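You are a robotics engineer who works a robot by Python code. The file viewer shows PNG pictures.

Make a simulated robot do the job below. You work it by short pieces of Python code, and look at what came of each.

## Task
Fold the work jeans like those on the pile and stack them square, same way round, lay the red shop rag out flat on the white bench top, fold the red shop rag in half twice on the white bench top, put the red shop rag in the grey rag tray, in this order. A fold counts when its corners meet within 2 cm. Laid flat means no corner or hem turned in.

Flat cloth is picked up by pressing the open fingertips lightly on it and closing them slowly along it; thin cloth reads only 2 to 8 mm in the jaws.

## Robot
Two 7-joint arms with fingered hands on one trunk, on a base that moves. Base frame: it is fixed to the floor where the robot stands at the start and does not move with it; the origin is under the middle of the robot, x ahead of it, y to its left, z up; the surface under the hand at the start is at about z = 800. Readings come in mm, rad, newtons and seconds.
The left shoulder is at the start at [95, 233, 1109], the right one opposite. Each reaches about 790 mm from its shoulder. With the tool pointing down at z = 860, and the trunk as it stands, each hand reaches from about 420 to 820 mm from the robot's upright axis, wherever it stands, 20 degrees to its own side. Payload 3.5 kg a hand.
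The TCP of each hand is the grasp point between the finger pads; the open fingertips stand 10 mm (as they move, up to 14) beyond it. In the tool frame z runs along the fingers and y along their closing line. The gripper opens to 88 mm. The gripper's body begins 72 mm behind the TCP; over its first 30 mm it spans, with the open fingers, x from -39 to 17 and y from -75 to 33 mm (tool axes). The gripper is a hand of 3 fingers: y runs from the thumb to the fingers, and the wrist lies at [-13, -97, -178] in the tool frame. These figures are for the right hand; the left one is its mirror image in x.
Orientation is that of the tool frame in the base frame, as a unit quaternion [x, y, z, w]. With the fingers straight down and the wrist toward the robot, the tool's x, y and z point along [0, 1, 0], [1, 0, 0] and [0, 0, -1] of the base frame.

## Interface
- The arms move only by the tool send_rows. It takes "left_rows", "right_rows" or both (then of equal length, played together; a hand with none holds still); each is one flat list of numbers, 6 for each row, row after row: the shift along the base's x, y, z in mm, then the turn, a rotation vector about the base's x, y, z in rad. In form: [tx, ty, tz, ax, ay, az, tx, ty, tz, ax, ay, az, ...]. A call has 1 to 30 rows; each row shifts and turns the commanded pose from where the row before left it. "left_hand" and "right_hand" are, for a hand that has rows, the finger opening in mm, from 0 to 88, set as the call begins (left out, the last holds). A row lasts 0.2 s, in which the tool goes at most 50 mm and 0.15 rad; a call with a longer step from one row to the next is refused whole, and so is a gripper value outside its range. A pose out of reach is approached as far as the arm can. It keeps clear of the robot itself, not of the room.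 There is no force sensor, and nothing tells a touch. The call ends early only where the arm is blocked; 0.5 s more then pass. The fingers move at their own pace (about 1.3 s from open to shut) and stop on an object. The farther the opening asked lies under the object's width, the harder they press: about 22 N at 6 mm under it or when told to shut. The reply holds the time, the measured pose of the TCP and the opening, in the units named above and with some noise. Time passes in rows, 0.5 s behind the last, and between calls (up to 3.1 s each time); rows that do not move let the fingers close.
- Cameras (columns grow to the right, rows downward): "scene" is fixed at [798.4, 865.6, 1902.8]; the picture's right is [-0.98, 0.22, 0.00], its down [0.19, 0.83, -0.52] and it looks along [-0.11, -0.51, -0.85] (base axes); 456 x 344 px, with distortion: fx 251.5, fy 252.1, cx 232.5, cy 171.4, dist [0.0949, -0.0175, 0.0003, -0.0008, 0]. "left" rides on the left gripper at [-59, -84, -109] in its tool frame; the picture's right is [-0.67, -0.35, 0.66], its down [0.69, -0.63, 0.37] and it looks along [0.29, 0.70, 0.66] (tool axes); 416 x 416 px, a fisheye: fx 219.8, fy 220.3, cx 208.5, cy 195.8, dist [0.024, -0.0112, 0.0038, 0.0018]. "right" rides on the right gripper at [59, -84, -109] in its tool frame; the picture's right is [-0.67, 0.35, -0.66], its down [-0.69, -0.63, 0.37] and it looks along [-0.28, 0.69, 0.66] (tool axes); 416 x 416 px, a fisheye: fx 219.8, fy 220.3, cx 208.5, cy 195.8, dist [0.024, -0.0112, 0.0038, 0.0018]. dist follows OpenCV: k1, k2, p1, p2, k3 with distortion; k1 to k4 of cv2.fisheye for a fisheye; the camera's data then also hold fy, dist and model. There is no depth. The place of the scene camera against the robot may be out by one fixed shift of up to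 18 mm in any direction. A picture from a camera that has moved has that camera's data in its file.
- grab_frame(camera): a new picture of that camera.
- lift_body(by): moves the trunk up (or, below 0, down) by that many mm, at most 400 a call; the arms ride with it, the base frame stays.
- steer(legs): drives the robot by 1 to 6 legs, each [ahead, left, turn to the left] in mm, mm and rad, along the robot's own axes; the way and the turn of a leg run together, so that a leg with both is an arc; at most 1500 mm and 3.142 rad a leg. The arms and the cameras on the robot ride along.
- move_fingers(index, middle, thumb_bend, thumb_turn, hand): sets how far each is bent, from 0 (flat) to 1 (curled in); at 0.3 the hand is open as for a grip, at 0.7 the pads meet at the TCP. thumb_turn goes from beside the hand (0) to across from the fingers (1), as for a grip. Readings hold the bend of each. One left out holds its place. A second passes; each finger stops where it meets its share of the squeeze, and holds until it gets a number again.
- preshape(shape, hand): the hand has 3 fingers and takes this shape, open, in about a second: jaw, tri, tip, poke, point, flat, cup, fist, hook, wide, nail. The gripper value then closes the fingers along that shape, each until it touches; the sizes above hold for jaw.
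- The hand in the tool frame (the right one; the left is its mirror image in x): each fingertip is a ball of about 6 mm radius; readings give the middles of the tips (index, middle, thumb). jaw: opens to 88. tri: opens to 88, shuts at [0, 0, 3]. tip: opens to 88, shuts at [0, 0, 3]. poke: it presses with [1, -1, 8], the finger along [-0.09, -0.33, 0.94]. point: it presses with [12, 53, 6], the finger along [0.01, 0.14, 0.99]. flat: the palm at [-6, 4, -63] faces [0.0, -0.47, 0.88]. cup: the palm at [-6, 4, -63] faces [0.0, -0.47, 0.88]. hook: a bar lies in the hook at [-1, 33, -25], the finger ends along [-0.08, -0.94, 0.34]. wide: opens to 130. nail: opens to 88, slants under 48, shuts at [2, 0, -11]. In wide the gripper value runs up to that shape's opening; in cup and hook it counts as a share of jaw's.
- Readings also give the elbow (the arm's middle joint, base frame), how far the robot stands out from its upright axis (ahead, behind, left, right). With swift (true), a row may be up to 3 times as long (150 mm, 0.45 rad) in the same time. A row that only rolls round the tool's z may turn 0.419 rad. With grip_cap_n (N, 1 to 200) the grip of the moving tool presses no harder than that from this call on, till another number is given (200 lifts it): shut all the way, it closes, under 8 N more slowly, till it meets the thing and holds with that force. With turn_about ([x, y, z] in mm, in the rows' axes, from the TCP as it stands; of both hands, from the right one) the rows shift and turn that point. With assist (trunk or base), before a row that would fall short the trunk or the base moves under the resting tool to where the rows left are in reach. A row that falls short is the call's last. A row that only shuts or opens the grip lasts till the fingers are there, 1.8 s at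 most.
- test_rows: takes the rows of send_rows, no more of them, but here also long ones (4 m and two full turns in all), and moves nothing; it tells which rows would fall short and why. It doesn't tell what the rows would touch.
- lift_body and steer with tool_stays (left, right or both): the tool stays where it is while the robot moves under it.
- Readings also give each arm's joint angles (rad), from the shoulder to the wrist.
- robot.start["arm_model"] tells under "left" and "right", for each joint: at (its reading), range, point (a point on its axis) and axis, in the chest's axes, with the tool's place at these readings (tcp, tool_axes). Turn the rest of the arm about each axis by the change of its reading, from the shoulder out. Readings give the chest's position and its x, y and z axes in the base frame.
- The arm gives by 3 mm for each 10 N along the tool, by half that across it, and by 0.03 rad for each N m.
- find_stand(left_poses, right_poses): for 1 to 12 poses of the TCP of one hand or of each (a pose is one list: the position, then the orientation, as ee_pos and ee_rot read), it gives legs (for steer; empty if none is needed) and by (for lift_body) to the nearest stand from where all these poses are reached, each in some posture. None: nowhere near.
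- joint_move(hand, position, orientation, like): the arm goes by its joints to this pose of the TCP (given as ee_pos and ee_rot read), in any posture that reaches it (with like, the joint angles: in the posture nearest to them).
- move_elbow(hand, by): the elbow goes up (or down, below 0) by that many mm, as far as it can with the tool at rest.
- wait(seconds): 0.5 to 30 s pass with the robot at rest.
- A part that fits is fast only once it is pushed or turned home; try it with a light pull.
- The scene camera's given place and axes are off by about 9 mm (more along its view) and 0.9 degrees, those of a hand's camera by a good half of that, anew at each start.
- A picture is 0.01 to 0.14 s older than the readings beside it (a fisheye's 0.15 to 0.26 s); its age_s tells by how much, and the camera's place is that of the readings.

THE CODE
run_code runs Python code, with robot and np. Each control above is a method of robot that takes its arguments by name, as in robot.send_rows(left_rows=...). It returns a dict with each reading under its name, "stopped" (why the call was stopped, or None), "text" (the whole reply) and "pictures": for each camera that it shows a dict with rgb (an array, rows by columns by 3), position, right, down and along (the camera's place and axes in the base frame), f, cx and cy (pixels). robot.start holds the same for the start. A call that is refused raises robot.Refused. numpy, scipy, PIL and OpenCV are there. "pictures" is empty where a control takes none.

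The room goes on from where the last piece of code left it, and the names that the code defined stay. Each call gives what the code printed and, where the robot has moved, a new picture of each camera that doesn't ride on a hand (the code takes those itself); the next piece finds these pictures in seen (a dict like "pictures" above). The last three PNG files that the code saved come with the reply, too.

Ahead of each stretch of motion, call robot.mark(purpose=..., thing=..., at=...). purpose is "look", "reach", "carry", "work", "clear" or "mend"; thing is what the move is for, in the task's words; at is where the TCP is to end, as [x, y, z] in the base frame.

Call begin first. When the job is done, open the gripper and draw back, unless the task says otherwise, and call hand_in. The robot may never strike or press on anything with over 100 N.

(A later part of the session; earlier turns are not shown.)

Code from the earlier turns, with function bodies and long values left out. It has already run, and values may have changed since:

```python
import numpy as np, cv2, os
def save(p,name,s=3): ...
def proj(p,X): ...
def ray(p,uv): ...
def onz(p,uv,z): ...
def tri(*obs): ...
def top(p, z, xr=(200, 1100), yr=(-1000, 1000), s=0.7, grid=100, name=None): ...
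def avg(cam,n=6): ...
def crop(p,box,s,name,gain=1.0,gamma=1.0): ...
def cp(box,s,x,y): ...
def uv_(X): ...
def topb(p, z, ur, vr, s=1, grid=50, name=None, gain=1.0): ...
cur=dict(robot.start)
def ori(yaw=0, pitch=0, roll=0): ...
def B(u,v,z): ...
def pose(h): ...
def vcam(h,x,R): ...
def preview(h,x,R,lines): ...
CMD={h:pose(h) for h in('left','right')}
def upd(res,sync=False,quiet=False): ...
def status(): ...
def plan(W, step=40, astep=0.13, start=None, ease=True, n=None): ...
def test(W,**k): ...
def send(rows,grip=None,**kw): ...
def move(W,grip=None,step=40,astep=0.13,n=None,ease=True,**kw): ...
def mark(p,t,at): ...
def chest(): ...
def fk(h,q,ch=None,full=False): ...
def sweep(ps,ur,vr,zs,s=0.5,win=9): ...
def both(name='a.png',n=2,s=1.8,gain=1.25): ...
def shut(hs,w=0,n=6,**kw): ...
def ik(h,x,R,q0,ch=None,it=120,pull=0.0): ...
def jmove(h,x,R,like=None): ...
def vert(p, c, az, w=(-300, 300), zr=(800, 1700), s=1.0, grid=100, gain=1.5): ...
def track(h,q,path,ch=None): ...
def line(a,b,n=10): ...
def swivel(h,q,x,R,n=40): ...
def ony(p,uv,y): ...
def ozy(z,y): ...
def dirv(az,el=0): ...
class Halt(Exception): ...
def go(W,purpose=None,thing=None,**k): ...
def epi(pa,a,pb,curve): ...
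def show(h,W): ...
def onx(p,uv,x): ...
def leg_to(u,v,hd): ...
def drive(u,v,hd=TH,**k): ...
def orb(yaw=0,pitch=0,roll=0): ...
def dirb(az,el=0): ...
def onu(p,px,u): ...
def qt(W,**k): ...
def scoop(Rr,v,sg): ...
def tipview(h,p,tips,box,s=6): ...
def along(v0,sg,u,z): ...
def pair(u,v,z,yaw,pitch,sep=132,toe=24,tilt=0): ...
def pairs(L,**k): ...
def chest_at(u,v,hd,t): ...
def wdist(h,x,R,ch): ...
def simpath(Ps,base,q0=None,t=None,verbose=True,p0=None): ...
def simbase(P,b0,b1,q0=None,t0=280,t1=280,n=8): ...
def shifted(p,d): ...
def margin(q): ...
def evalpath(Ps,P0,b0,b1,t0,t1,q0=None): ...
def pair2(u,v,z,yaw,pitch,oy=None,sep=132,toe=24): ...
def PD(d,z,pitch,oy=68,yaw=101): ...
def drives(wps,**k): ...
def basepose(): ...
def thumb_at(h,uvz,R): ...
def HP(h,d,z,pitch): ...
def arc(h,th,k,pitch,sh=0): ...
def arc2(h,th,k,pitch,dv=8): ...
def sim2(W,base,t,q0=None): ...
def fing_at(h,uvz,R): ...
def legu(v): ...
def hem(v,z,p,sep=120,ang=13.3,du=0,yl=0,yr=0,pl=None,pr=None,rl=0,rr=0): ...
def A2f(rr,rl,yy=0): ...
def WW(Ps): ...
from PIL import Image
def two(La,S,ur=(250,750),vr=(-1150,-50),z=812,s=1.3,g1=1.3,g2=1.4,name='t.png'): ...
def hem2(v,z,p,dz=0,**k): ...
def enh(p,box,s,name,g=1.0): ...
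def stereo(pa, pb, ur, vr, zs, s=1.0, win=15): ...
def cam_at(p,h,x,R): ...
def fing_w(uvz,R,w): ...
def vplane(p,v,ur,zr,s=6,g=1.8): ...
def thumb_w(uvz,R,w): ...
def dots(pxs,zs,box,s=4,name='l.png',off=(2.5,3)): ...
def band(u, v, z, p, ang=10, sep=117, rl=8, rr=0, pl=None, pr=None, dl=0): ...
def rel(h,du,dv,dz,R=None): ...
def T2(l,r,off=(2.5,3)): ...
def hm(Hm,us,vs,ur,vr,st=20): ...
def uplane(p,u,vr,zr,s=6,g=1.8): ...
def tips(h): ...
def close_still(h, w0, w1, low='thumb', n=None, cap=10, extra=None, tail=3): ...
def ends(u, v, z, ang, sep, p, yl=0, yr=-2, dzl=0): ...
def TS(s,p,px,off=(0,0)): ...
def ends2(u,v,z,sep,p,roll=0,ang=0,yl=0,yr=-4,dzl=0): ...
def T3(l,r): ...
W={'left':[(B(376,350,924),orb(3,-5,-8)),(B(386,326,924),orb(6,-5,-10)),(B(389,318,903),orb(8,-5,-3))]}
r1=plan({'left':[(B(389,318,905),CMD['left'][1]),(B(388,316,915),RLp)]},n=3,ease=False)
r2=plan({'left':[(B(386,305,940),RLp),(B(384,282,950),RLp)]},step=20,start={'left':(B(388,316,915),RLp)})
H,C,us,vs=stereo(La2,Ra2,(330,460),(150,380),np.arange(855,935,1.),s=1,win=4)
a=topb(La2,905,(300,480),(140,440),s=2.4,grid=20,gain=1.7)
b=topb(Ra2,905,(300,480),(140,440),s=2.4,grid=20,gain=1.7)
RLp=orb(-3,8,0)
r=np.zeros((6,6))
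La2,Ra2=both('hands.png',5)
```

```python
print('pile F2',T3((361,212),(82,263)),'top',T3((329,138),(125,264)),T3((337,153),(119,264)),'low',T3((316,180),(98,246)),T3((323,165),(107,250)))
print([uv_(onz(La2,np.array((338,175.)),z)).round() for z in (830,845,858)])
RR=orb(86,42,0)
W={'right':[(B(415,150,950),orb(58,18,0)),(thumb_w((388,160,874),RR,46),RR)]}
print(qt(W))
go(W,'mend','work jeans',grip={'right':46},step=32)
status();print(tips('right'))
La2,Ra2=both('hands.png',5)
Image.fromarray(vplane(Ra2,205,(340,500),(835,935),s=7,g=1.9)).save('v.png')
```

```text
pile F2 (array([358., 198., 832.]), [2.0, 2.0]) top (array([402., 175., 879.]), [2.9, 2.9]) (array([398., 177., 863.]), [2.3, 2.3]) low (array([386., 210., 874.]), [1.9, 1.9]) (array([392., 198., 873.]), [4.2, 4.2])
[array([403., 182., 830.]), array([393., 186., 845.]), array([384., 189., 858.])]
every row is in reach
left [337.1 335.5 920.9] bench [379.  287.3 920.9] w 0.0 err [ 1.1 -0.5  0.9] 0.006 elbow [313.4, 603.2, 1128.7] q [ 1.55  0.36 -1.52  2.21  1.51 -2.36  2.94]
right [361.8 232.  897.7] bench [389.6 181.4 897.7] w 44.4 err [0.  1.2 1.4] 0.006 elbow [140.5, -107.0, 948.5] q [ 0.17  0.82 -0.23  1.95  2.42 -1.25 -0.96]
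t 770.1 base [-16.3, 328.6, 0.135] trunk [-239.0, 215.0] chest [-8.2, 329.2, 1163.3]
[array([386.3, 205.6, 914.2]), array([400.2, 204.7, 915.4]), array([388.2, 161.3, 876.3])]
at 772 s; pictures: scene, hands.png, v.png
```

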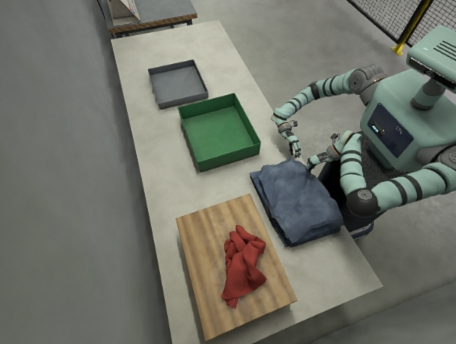

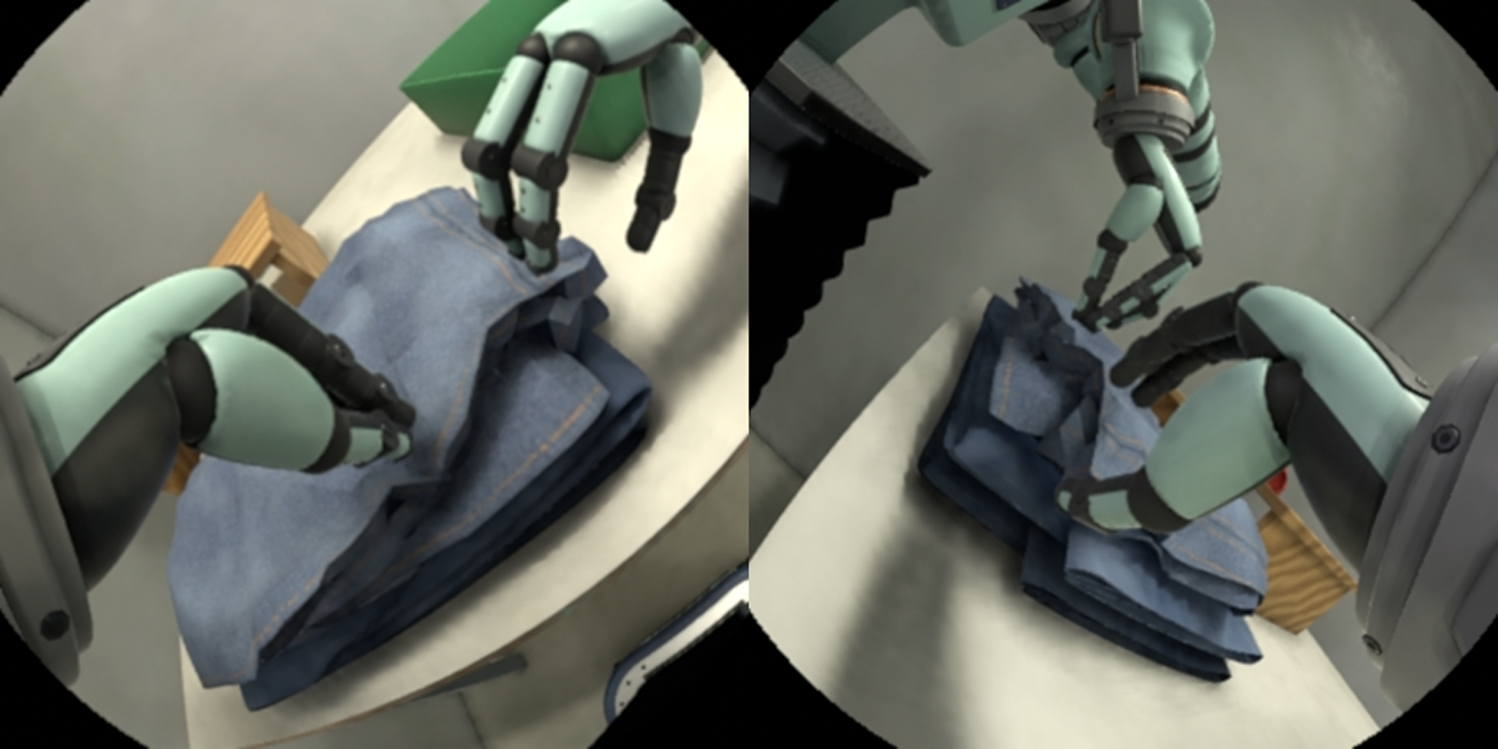

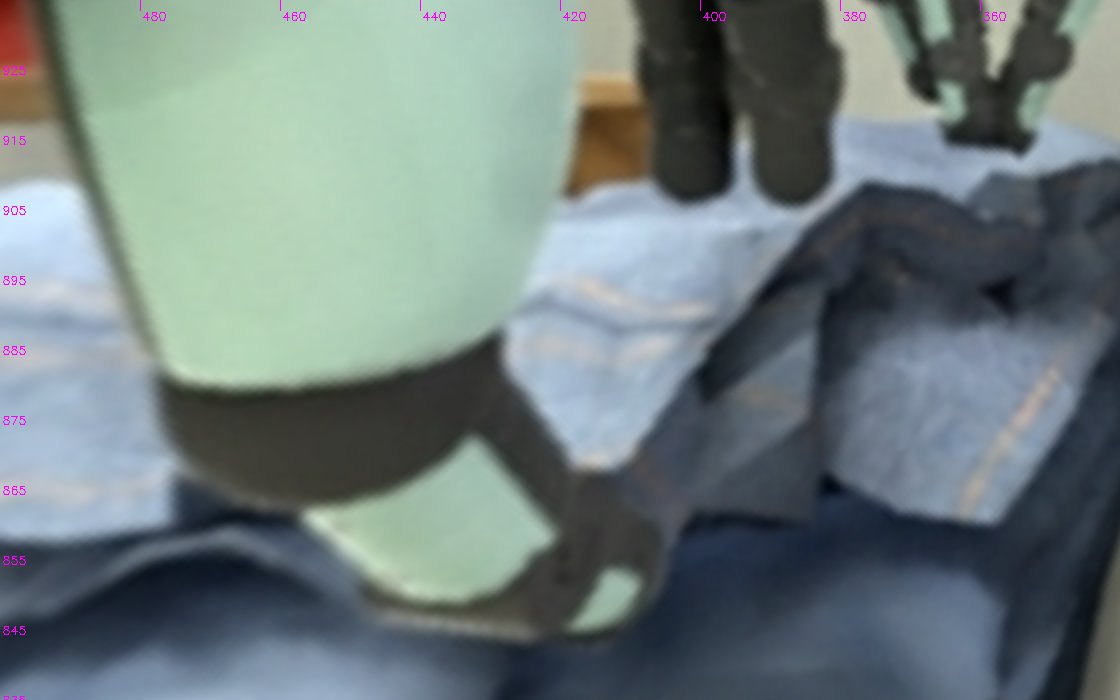

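```python
La2=avg('left',8);Ra2=avg('right',8)
crop(Ra2,(130,190,230,290),11,'r.png',2.6,0.9)
crop(La2,(270,125,350,205),13,'l.png',2.4,0.9)
crop(Ra2,(190,260,310,390),8,'r2.png',2.0)
```

```text
at 777 s; pictures: r.png, l.png, r2.png
```

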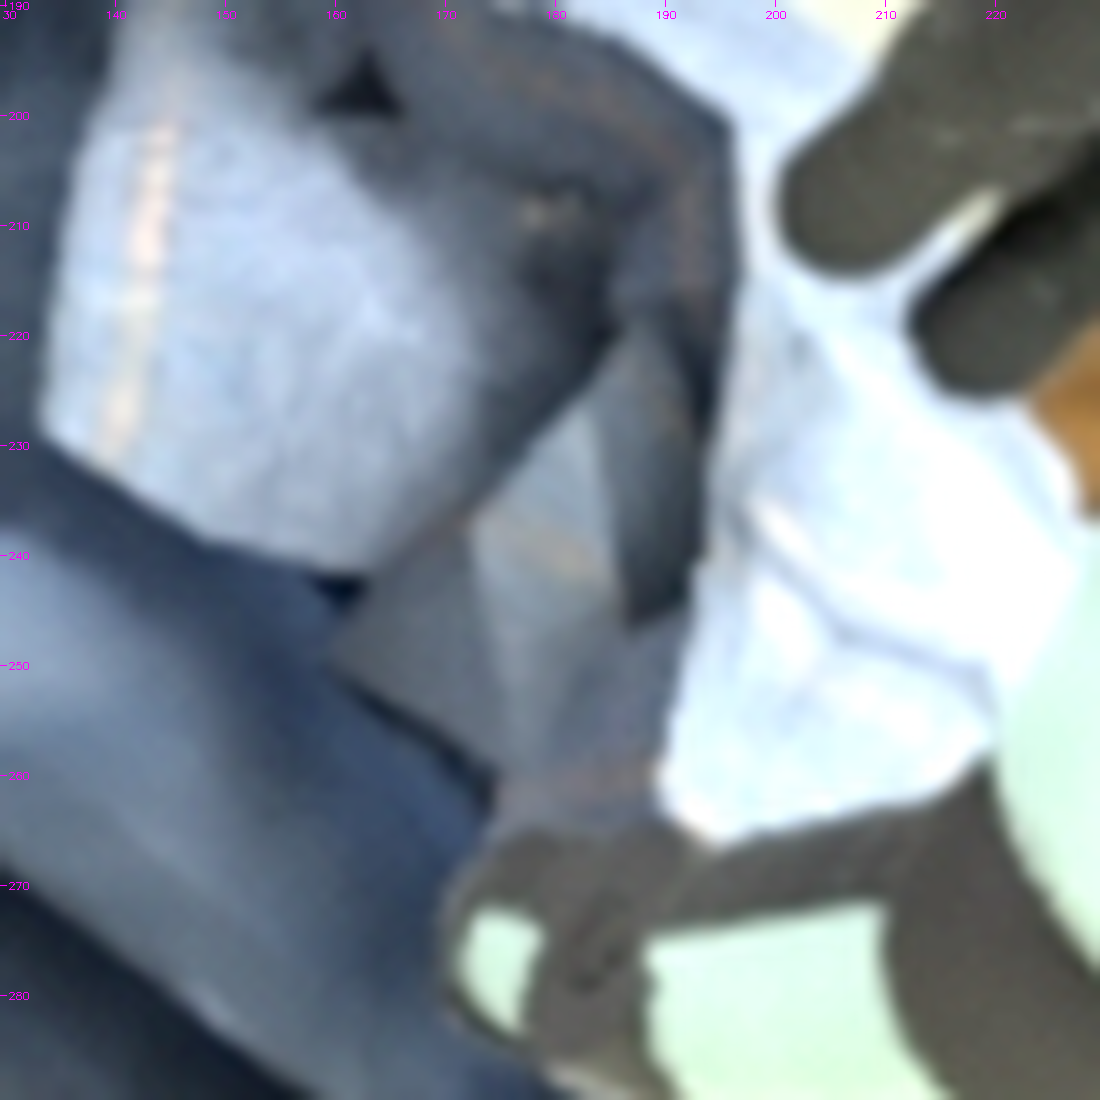

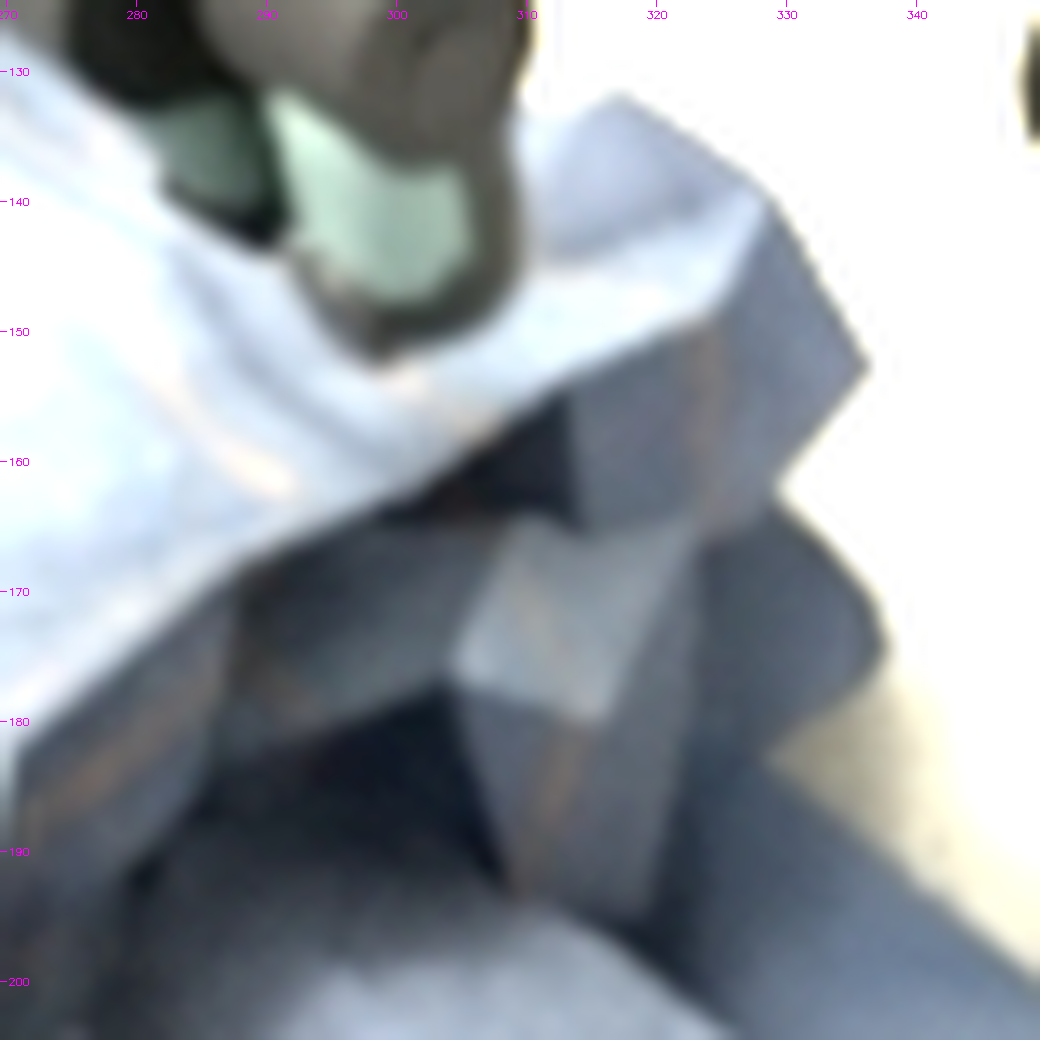

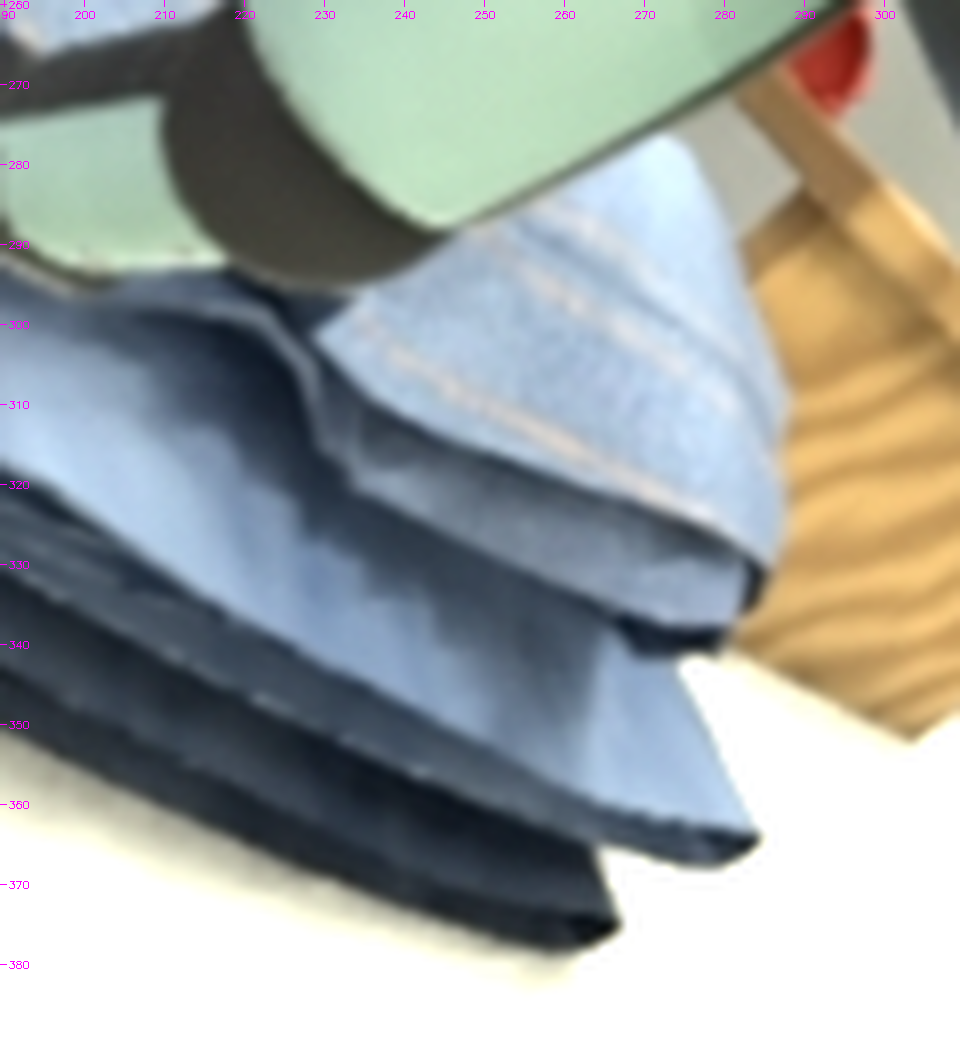

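```python
for n,l,r in[('A',(316,180),(172.5,237)),('B',(323,167),(176,261)),('C',(319,195),(160,249)),('D',(304.5,176.5),(183,225)),('E',(310,194),(163,241)),('top stitch',(324.5,149),(189.5,260)),('top stitch low',(324,166),(175,262)),('F2n',(338,220),(133,229)),('pileF2',(361,212),(110,245))]:
    print(n,*T3(l,r))
print(uv_(Ra2['position']).round(),uv_(La2['position']).round())
```

```text
A [386. 208. 875.] [0.2, 0.2]
B [396. 193. 866.] [0.2, 0.2]
C [387. 213. 858.] [1.3, 1.3]
D [386. 213. 887.] [0.0, 0.0]
E [387. 218. 864.] [0.8, 0.8]
top stitch [398. 183. 878.] [0.3, 0.3]
top stitch low [396. 192. 866.] [0.2, 0.2]
F2n [359. 217. 854.] [1.5, 1.5]
pileF2 [353. 198. 840.] [0.7, 0.7]
[322.  50. 923.] [ 276.  233. 1017.]
at 777 s; pictures: none, as the robot has not moved
```

```python
mark('mend','work jeans',thumb_w((388,198,867),RR,36))
res=upd(robot.preshape(shape='tip',hand='right'))
print(cur['right_fingertips'],cur['right_bend'],cur['right_gripper_width'])
go({'right':[(thumb_w((387,178,869),RR,38),RR)]},grip={'right':38},n=5)
print(cur['right_fingertips'],cur['right_bend'],cur['right_gripper_width'],tips('right'))
La2,Ra2=both('hands.png',3)
```

```text
[[0.3, 48.1, 1.9], [-8.4, -2.8, -38.1], [-0.7, -50.2, 1.5]] [0.31, 0.92, 0.33, 0.98] 82.7
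[[0.2, 25.5, 3.0], [-8.3, -2.4, -40.3], [0.2, -26.5, 2.6]] [0.53, 0.93, 0.54, 1.0] 37.3 [array([391.4, 217.2, 903.8]), array([396.3, 167. , 917.4]), array([388.9, 178.4, 869.3])]
at 781 s; pictures: scene, hands.png
```

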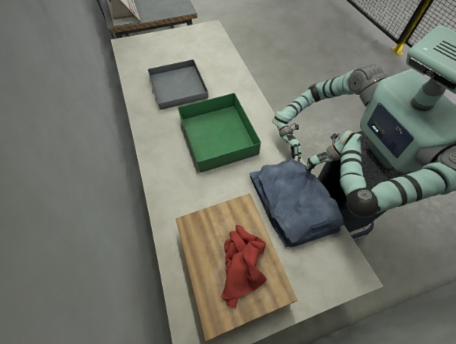

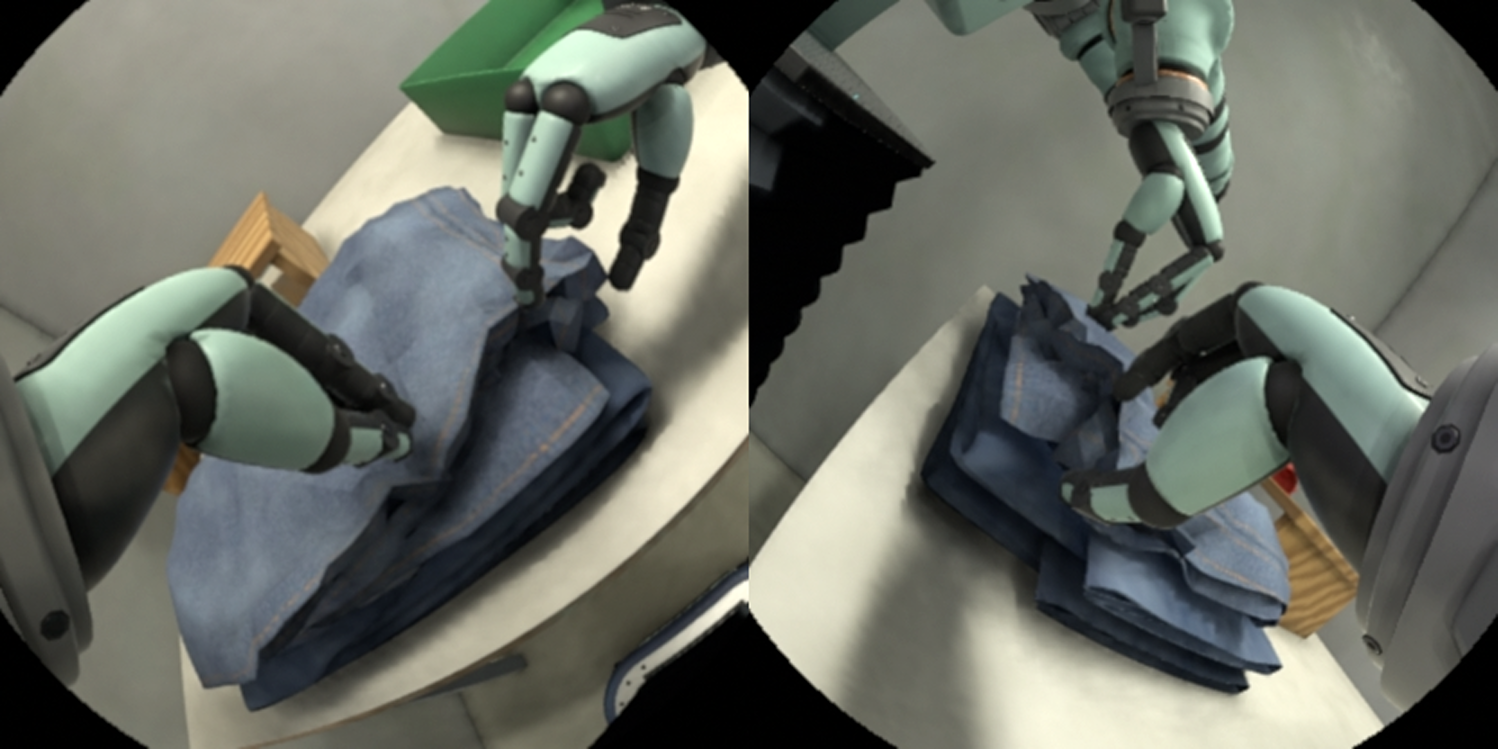

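```python
RR=orb(94,42,0)
go({'right':[(thumb_w((386,182,872),RR,24),RR),(thumb_w((387,201,868),RR,22),RR)]},grip={'right':22},n=4)
print(tips('right'),cur['right_gripper_width'])
La3=avg('left',3);Ra3=avg('right',3)
r=np.zeros((5,6));r[:2,:3]=(B(387,211,877)-CMD['right'][0])/2
ok=send({'right':r},grip={'right':0},grip_cap_n=10)
print(tips('right'),cur['right_gripper_width'])
go({'right':[(B(388,207,882),RR),(B(391,196,885),orb(94,46,0))]},step=8,grip_cap_n=10)
La2,Ra2=both('hands.png',4)
crop(La3,(260,115,370,215),9,'l0.png',2.2,0.9)
crop(La2,(260,115,370,215),9,'l.png',2.2,0.9)
```

```text
[array([385.5, 229.2, 892.9]), array([396.4, 187.6, 912.5]), array([388.1, 204.7, 870.1])] 19.4
[array([387.3, 218.4, 877.3]), array([398.7, 184.9, 905.8]), array([389. , 211.3, 872.6])] 0.2
at 790 s; pictures: scene, hands.png, l0.png, l.png
```

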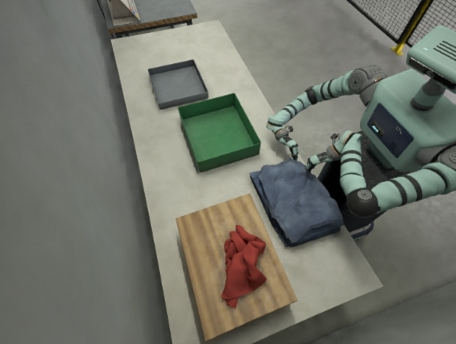

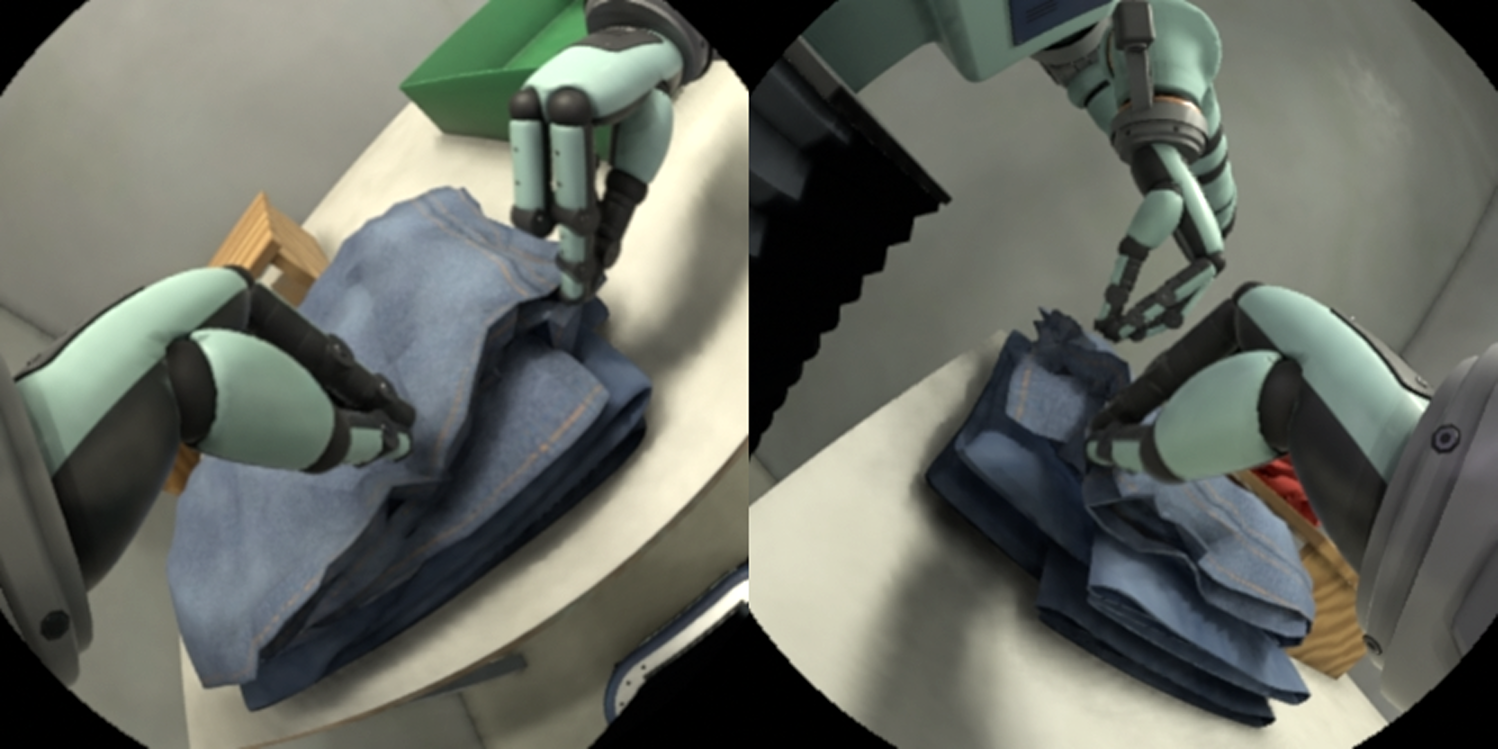

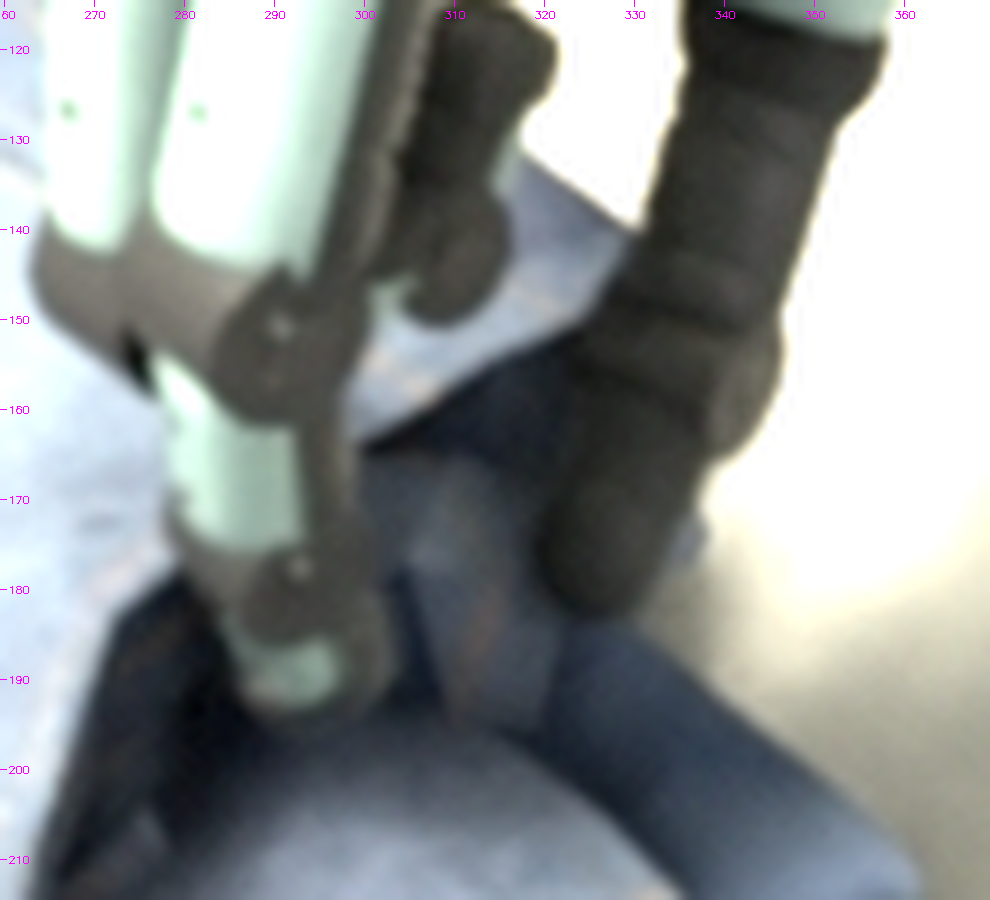

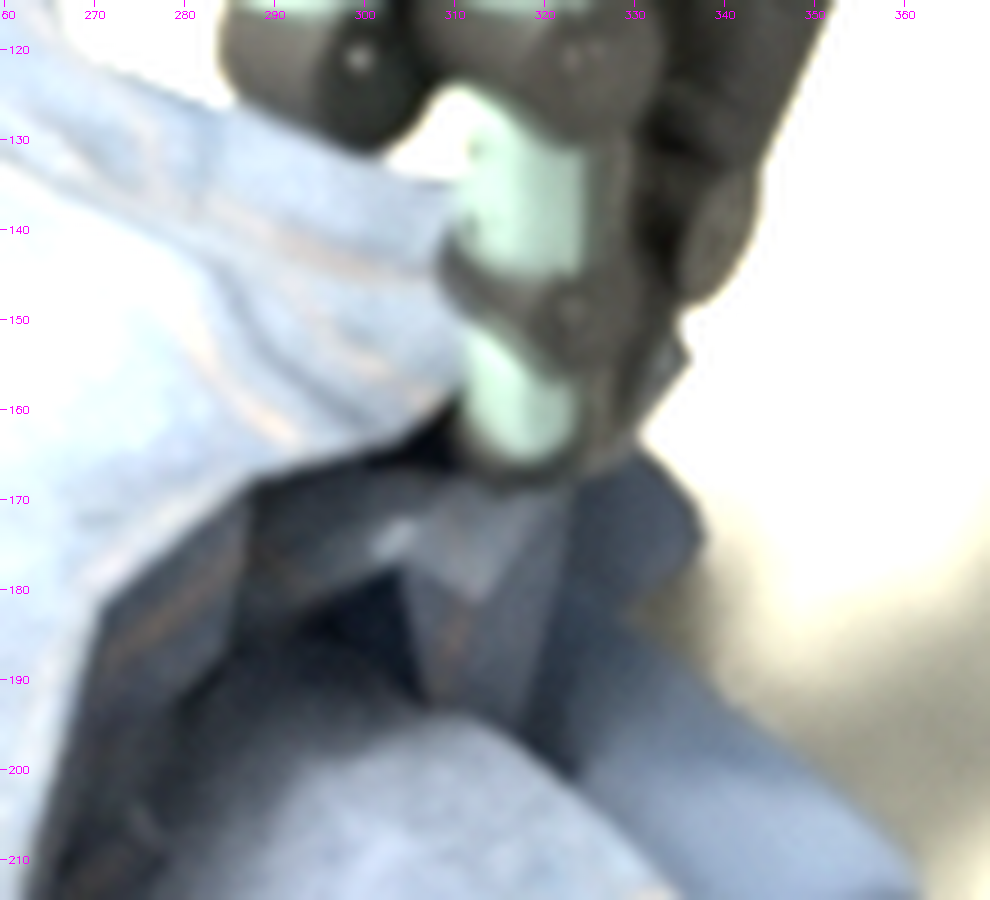

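```python
RRs=orb(18,24,0)
W={'left':[(B(400,340,975),orb(-6,2,0)),(B(470,440,1030),orb(-10,-4,0)),(B(520,490,1060),orb(-8,-5,0))],
   'right':[(B(388,180,905),orb(82,38,0)),(B(392,190,925),orb(50,28,0)),(B(396,214,922),RRs)]}
print(qt({'left':W['left']+[(None,None)]*2,'right':W['right']+[(B(396,215,884),RRs),(B(412,190,888),RRs)]}))
simpath([{'right':w} for w in W['right']+[(B(396,215,884),RRs)]],basepose(),t=65)
```

```text
right hand would fall short: row 9, 10, 11 (row 9: joint 4 at its end (1 is at the shoulder); short by 5.0 mm and 0.105 rad; another posture of the arm reaches the last p
right [388. 180. 905.] [ 0.15  0.87 -0.23  2.04  2.29 -1.14 -0.87] 0 0.0 wd 357 elb [ 120. -136.  958.]
right [392. 190. 925.] [ 0.05  0.85 -0.23  2.46  1.17 -0.93  0.19] 0 0.0 wd 250 elb [  91. -134.  953.]
right [396. 214. 922.] [-0.16 -0.19 -0.3   2.49  0.43 -1.55  0.18] 33 0.09 wd 212 elb [ 18. 153. 869.]
right [396. 215. 884.] [-0.32 -0.37 -0.25  2.48  0.44 -1.34 -0.16] 0 0.0 wd 239 elb [-12. 203. 893.]
at 792 s; pictures: scene
```

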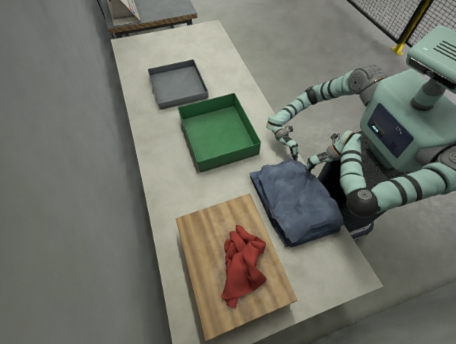

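```python
for dz in(100,150,200):
  for RRs in(orb(18,24,0),orb(25,15,0)):
    P=[{'right':(B(388,180,905),orb(82,38,0))},{'right':(B(392,190,945),orb(50,24,0))},{'right':(B(396,214,922),RRs)},{'right':(B(396,215,884),RRs)},{'right':(B(412,188,890),RRs)}]
    e=evalpath(P[1:],{'right':(CMD['right'][0]+[0,0,dz*0.6],CMD['right'][1])},basepose(),basepose(),65,65+dz)
    print(dz,e[:4],e[4]['right'].round(2))
for RRs in(orb(18,0,0),orb(25,5,0),orb(30,10,-15),orb(30,10,15),orb(18,-8,0)):
    P=[{'right':(B(388,180,905),orb(82,38,0))},{'right':(B(400,190,930),orb(62,12,0))},{'right':(B(396,214,922),RRs)},{'right':(B(396,215,884),RRs)},{'right':(B(412,188,890),RRs)}]
    e=evalpath(P,{'right':CMD['right']},basepose(),basepose(),65,65)
    print(e[:4],e[4]['right'].round(2),qt(WW(P))[:100])
```

```text
100 (0, 0.26, 467, 969) [-0.21  0.23 -0.35  2.12  0.3  -0.88  0.31]
100 (0, 0.27, 467, 973) [-0.06  0.4  -0.4   2.12  0.54 -1.12  0.43]
150 (0, 0.27, 484, 1018) [-0.25  0.12 -0.28  1.94  0.35 -0.69  0.03]
150 (0, 0.27, 484, 1017) [-0.13  0.27 -0.34  1.95  0.52 -0.96  0.18]
200 (0, 0.26, 501, 1066) [-0.26  0.04 -0.23  1.74  0.44 -0.52 -0.24]
200 (0, 0.26, 501, 1065) [-0.15  0.17 -0.29  1.76  0.53 -0.79 -0.06]
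(1, 0.02, 415, 959) [ 0.64  0.92 -0.77  2.42  1.09 -1.81  1.54] every row is in reach
(9, 0.02, 415, 959) [ 0.49  0.89 -0.65  2.44  0.98 -1.64  1.27] every row is in reach
(25, 0.02, 415, 914) [ 0.37  0.72 -0.63  2.49  0.72 -1.77  1.  ] right hand would fall short: row 10, 11 (row 10: joint 4 at its end (1 is at the shoulder); short by
(0, 0.04, 415, 959) [ 0.32  0.97 -0.48  2.37  1.06 -1.16  0.97] every row is in reach
(0, 0.06, 415, 959) [ 0.79  0.95 -0.84  2.35  1.31 -1.85  1.61] every row is in reach
at 796 s; pictures: scene
```

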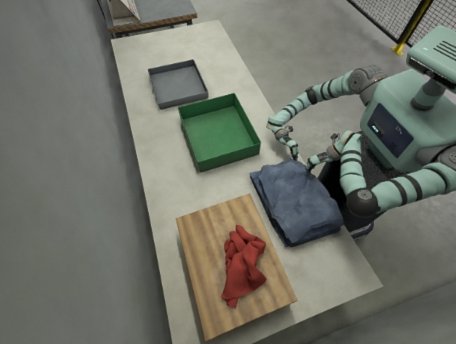

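```python
mark('mend','work jeans',B(396,214,922))
res=upd(robot.lift_body(by=100),sync=True)
res=upd(robot.preshape(shape='jaw',hand='right'),sync=True)
status()
RRs=orb(20,22,0)
W={'left':[(B(440,400,1050),orb(-8,0,0)),(B(520,490,1080),orb(-8,-5,0))],
   'right':[(B(394,200,965),orb(55,28,0)),(B(396,214,925),RRs)]}
t=qt({'left':W['left']+[(None,None)]*2,'right':W['right']+[(B(396,215,884),RRs),(B(412,190,888),RRs)]});print(t)
if 'every row' in t: go(W,grip={'right':44,'left':50},step=35)
status();print(tips('right'))
La2,Ra2=both('hands.png',4)
crop(Ra2,(90,150,260,330),6,'r.png',1.9)
```

```text
left [ 336.9  336.  1020.9] bench [ 378.9  287.8 1020.9] w 0.0 err [0. 0. 0.] 0.0 elbow [290.3, 590.7, 1298.3] q [ 1.68  0.36 -1.69  2.14  1.39 -1.97  2.84]
right [361.7 249.1 985.1] bench [391.8 198.4 985.1] w 77.5 err [0. 0. 0.] 0.0 elbow [154.9, -67.5, 1034.1] q [ 0.26  0.67 -0.3   1.69  2.55 -1.51 -0.99]
t 799.0 base [-16.3, 328.6, 0.135] trunk [-339.0, 115.0] chest [-34.9, 326.2, 1264.6]
every row is in reach
left [ 449.3  555.5 1079.9] bench [ 519.7  490.3 1079.9] w 48.9 err [-0.4  0.2 -0.1] 0.006 elbow [192.4, 789.4, 1334.1] q [ 1.57  1.12 -1.52  1.96  1.48 -1.25  1.55]
right [363.1 265.6 925.3] bench [395.4 214.6 925.3] w 44.0 err [-0.7  0.5  0.3] 0.005 elbow [-10.1, 53.2, 967.6] q [-0.21  0.15 -0.37  2.27  0.36 -1.12  0.31]
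t 802.8 base [-16.3, 328.7, 0.135] trunk [-339.0, 115.0] chest [-35.7, 327.6, 1264.7]
[array([419.4, 228.4, 932.6]), array([423.5, 215.3, 932.3]), array([372.2, 206. , 913.3])]
at 803 s; pictures: scene, hands.png, r.png
```

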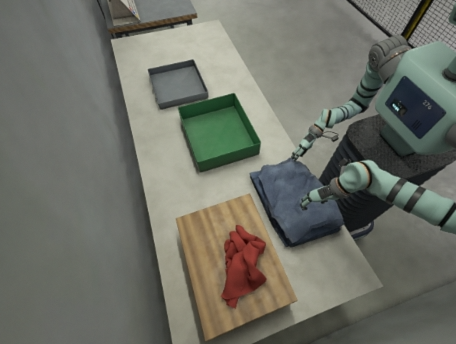

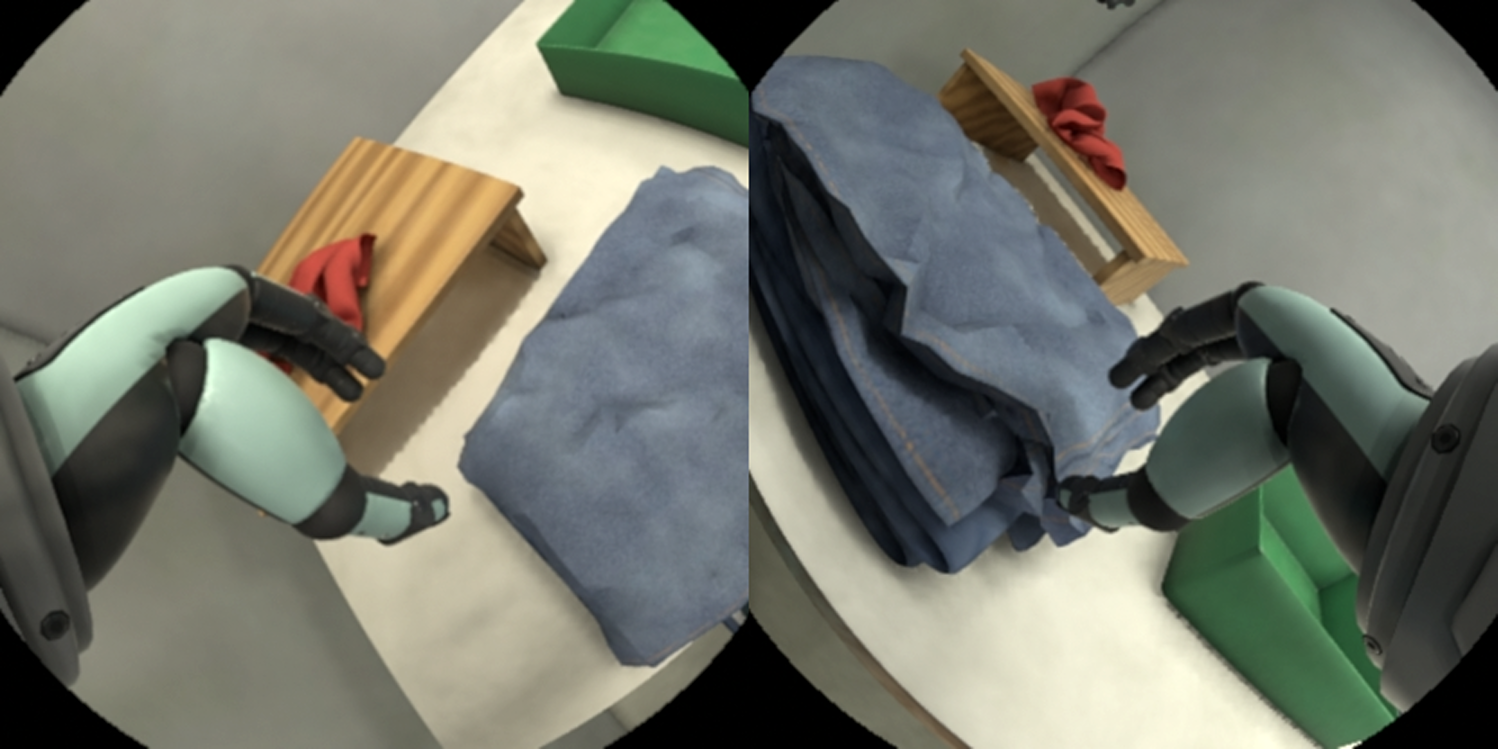

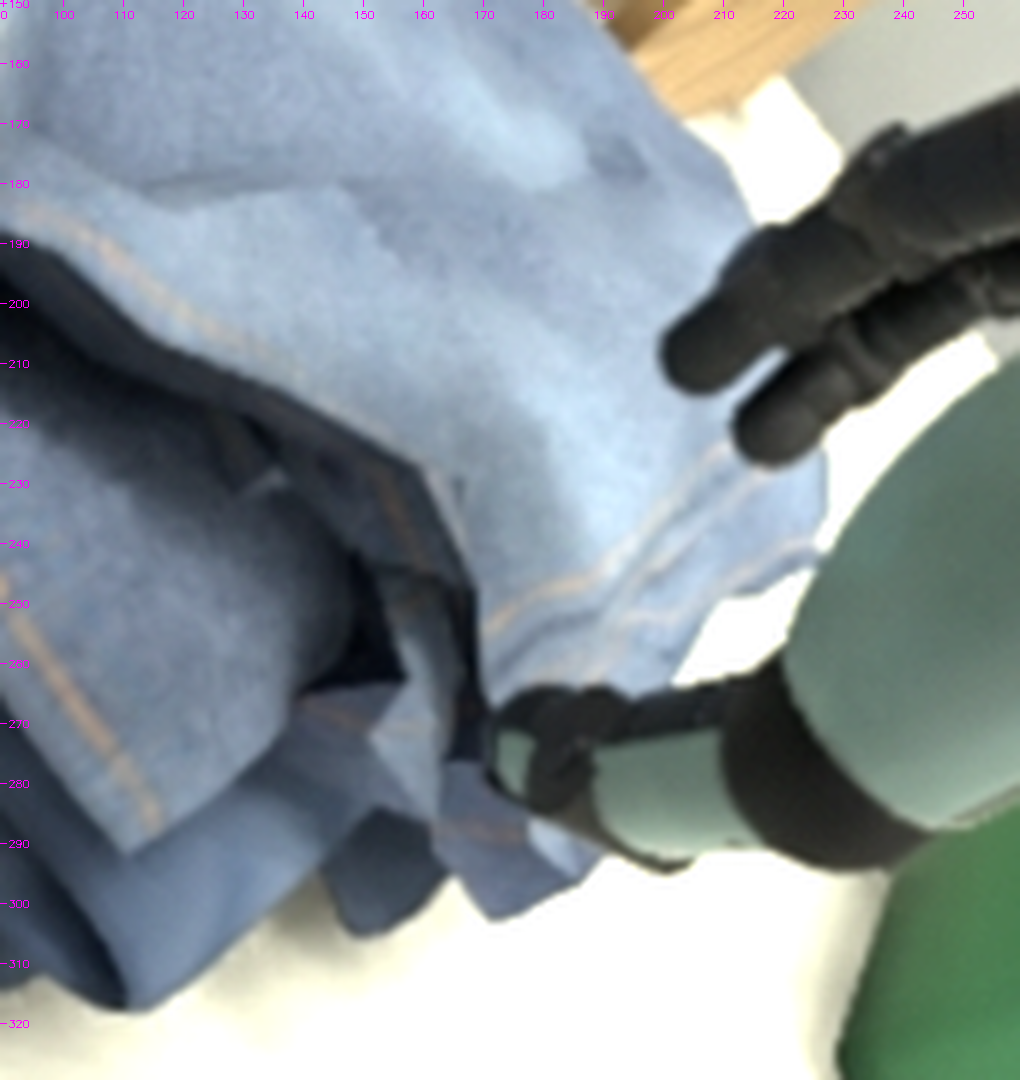

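```python
RRs=orb(18,26,0)
go({'right':[(thumb_w((372,218,892),RRs,44),RRs),(thumb_w((378,221,880),RRs,44),RRs)]},step=14)
print(tips('right'))
Ra3=avg('right',3)
r=np.zeros((7,6));r[:4,:3]=(B(400,228,887)-CMD['right'][0])/4
ok=send({'right':r},grip={'right':0},grip_cap_n=8)
print(tips('right'),cur['right_gripper_width'])
go({'right':[(B(402,222,896),RRs),(B(411,202,897),RRs)]},step=8,grip_cap_n=8)
Ra2=avg('right',5);S=avg('scene',4)
crop(Ra3,(90,150,260,330),5,'r0.png',1.9)
crop(Ra2,(70,150,260,350),5,'r.png',1.9)
crop(S,(240,140,330,200),11,'sc.png',1.7)
```

```text
[array([425.2, 240.8, 903.9]), array([428.7, 227.6, 903.6]), array([378.5, 220.7, 881. ])]
[array([400.2, 237.1, 885.9]), array([404.6, 222.8, 885.4]), array([389.8, 226.1, 878.9])] 0.0
at 808 s; pictures: scene, r0.png, r.png, sc.png
```

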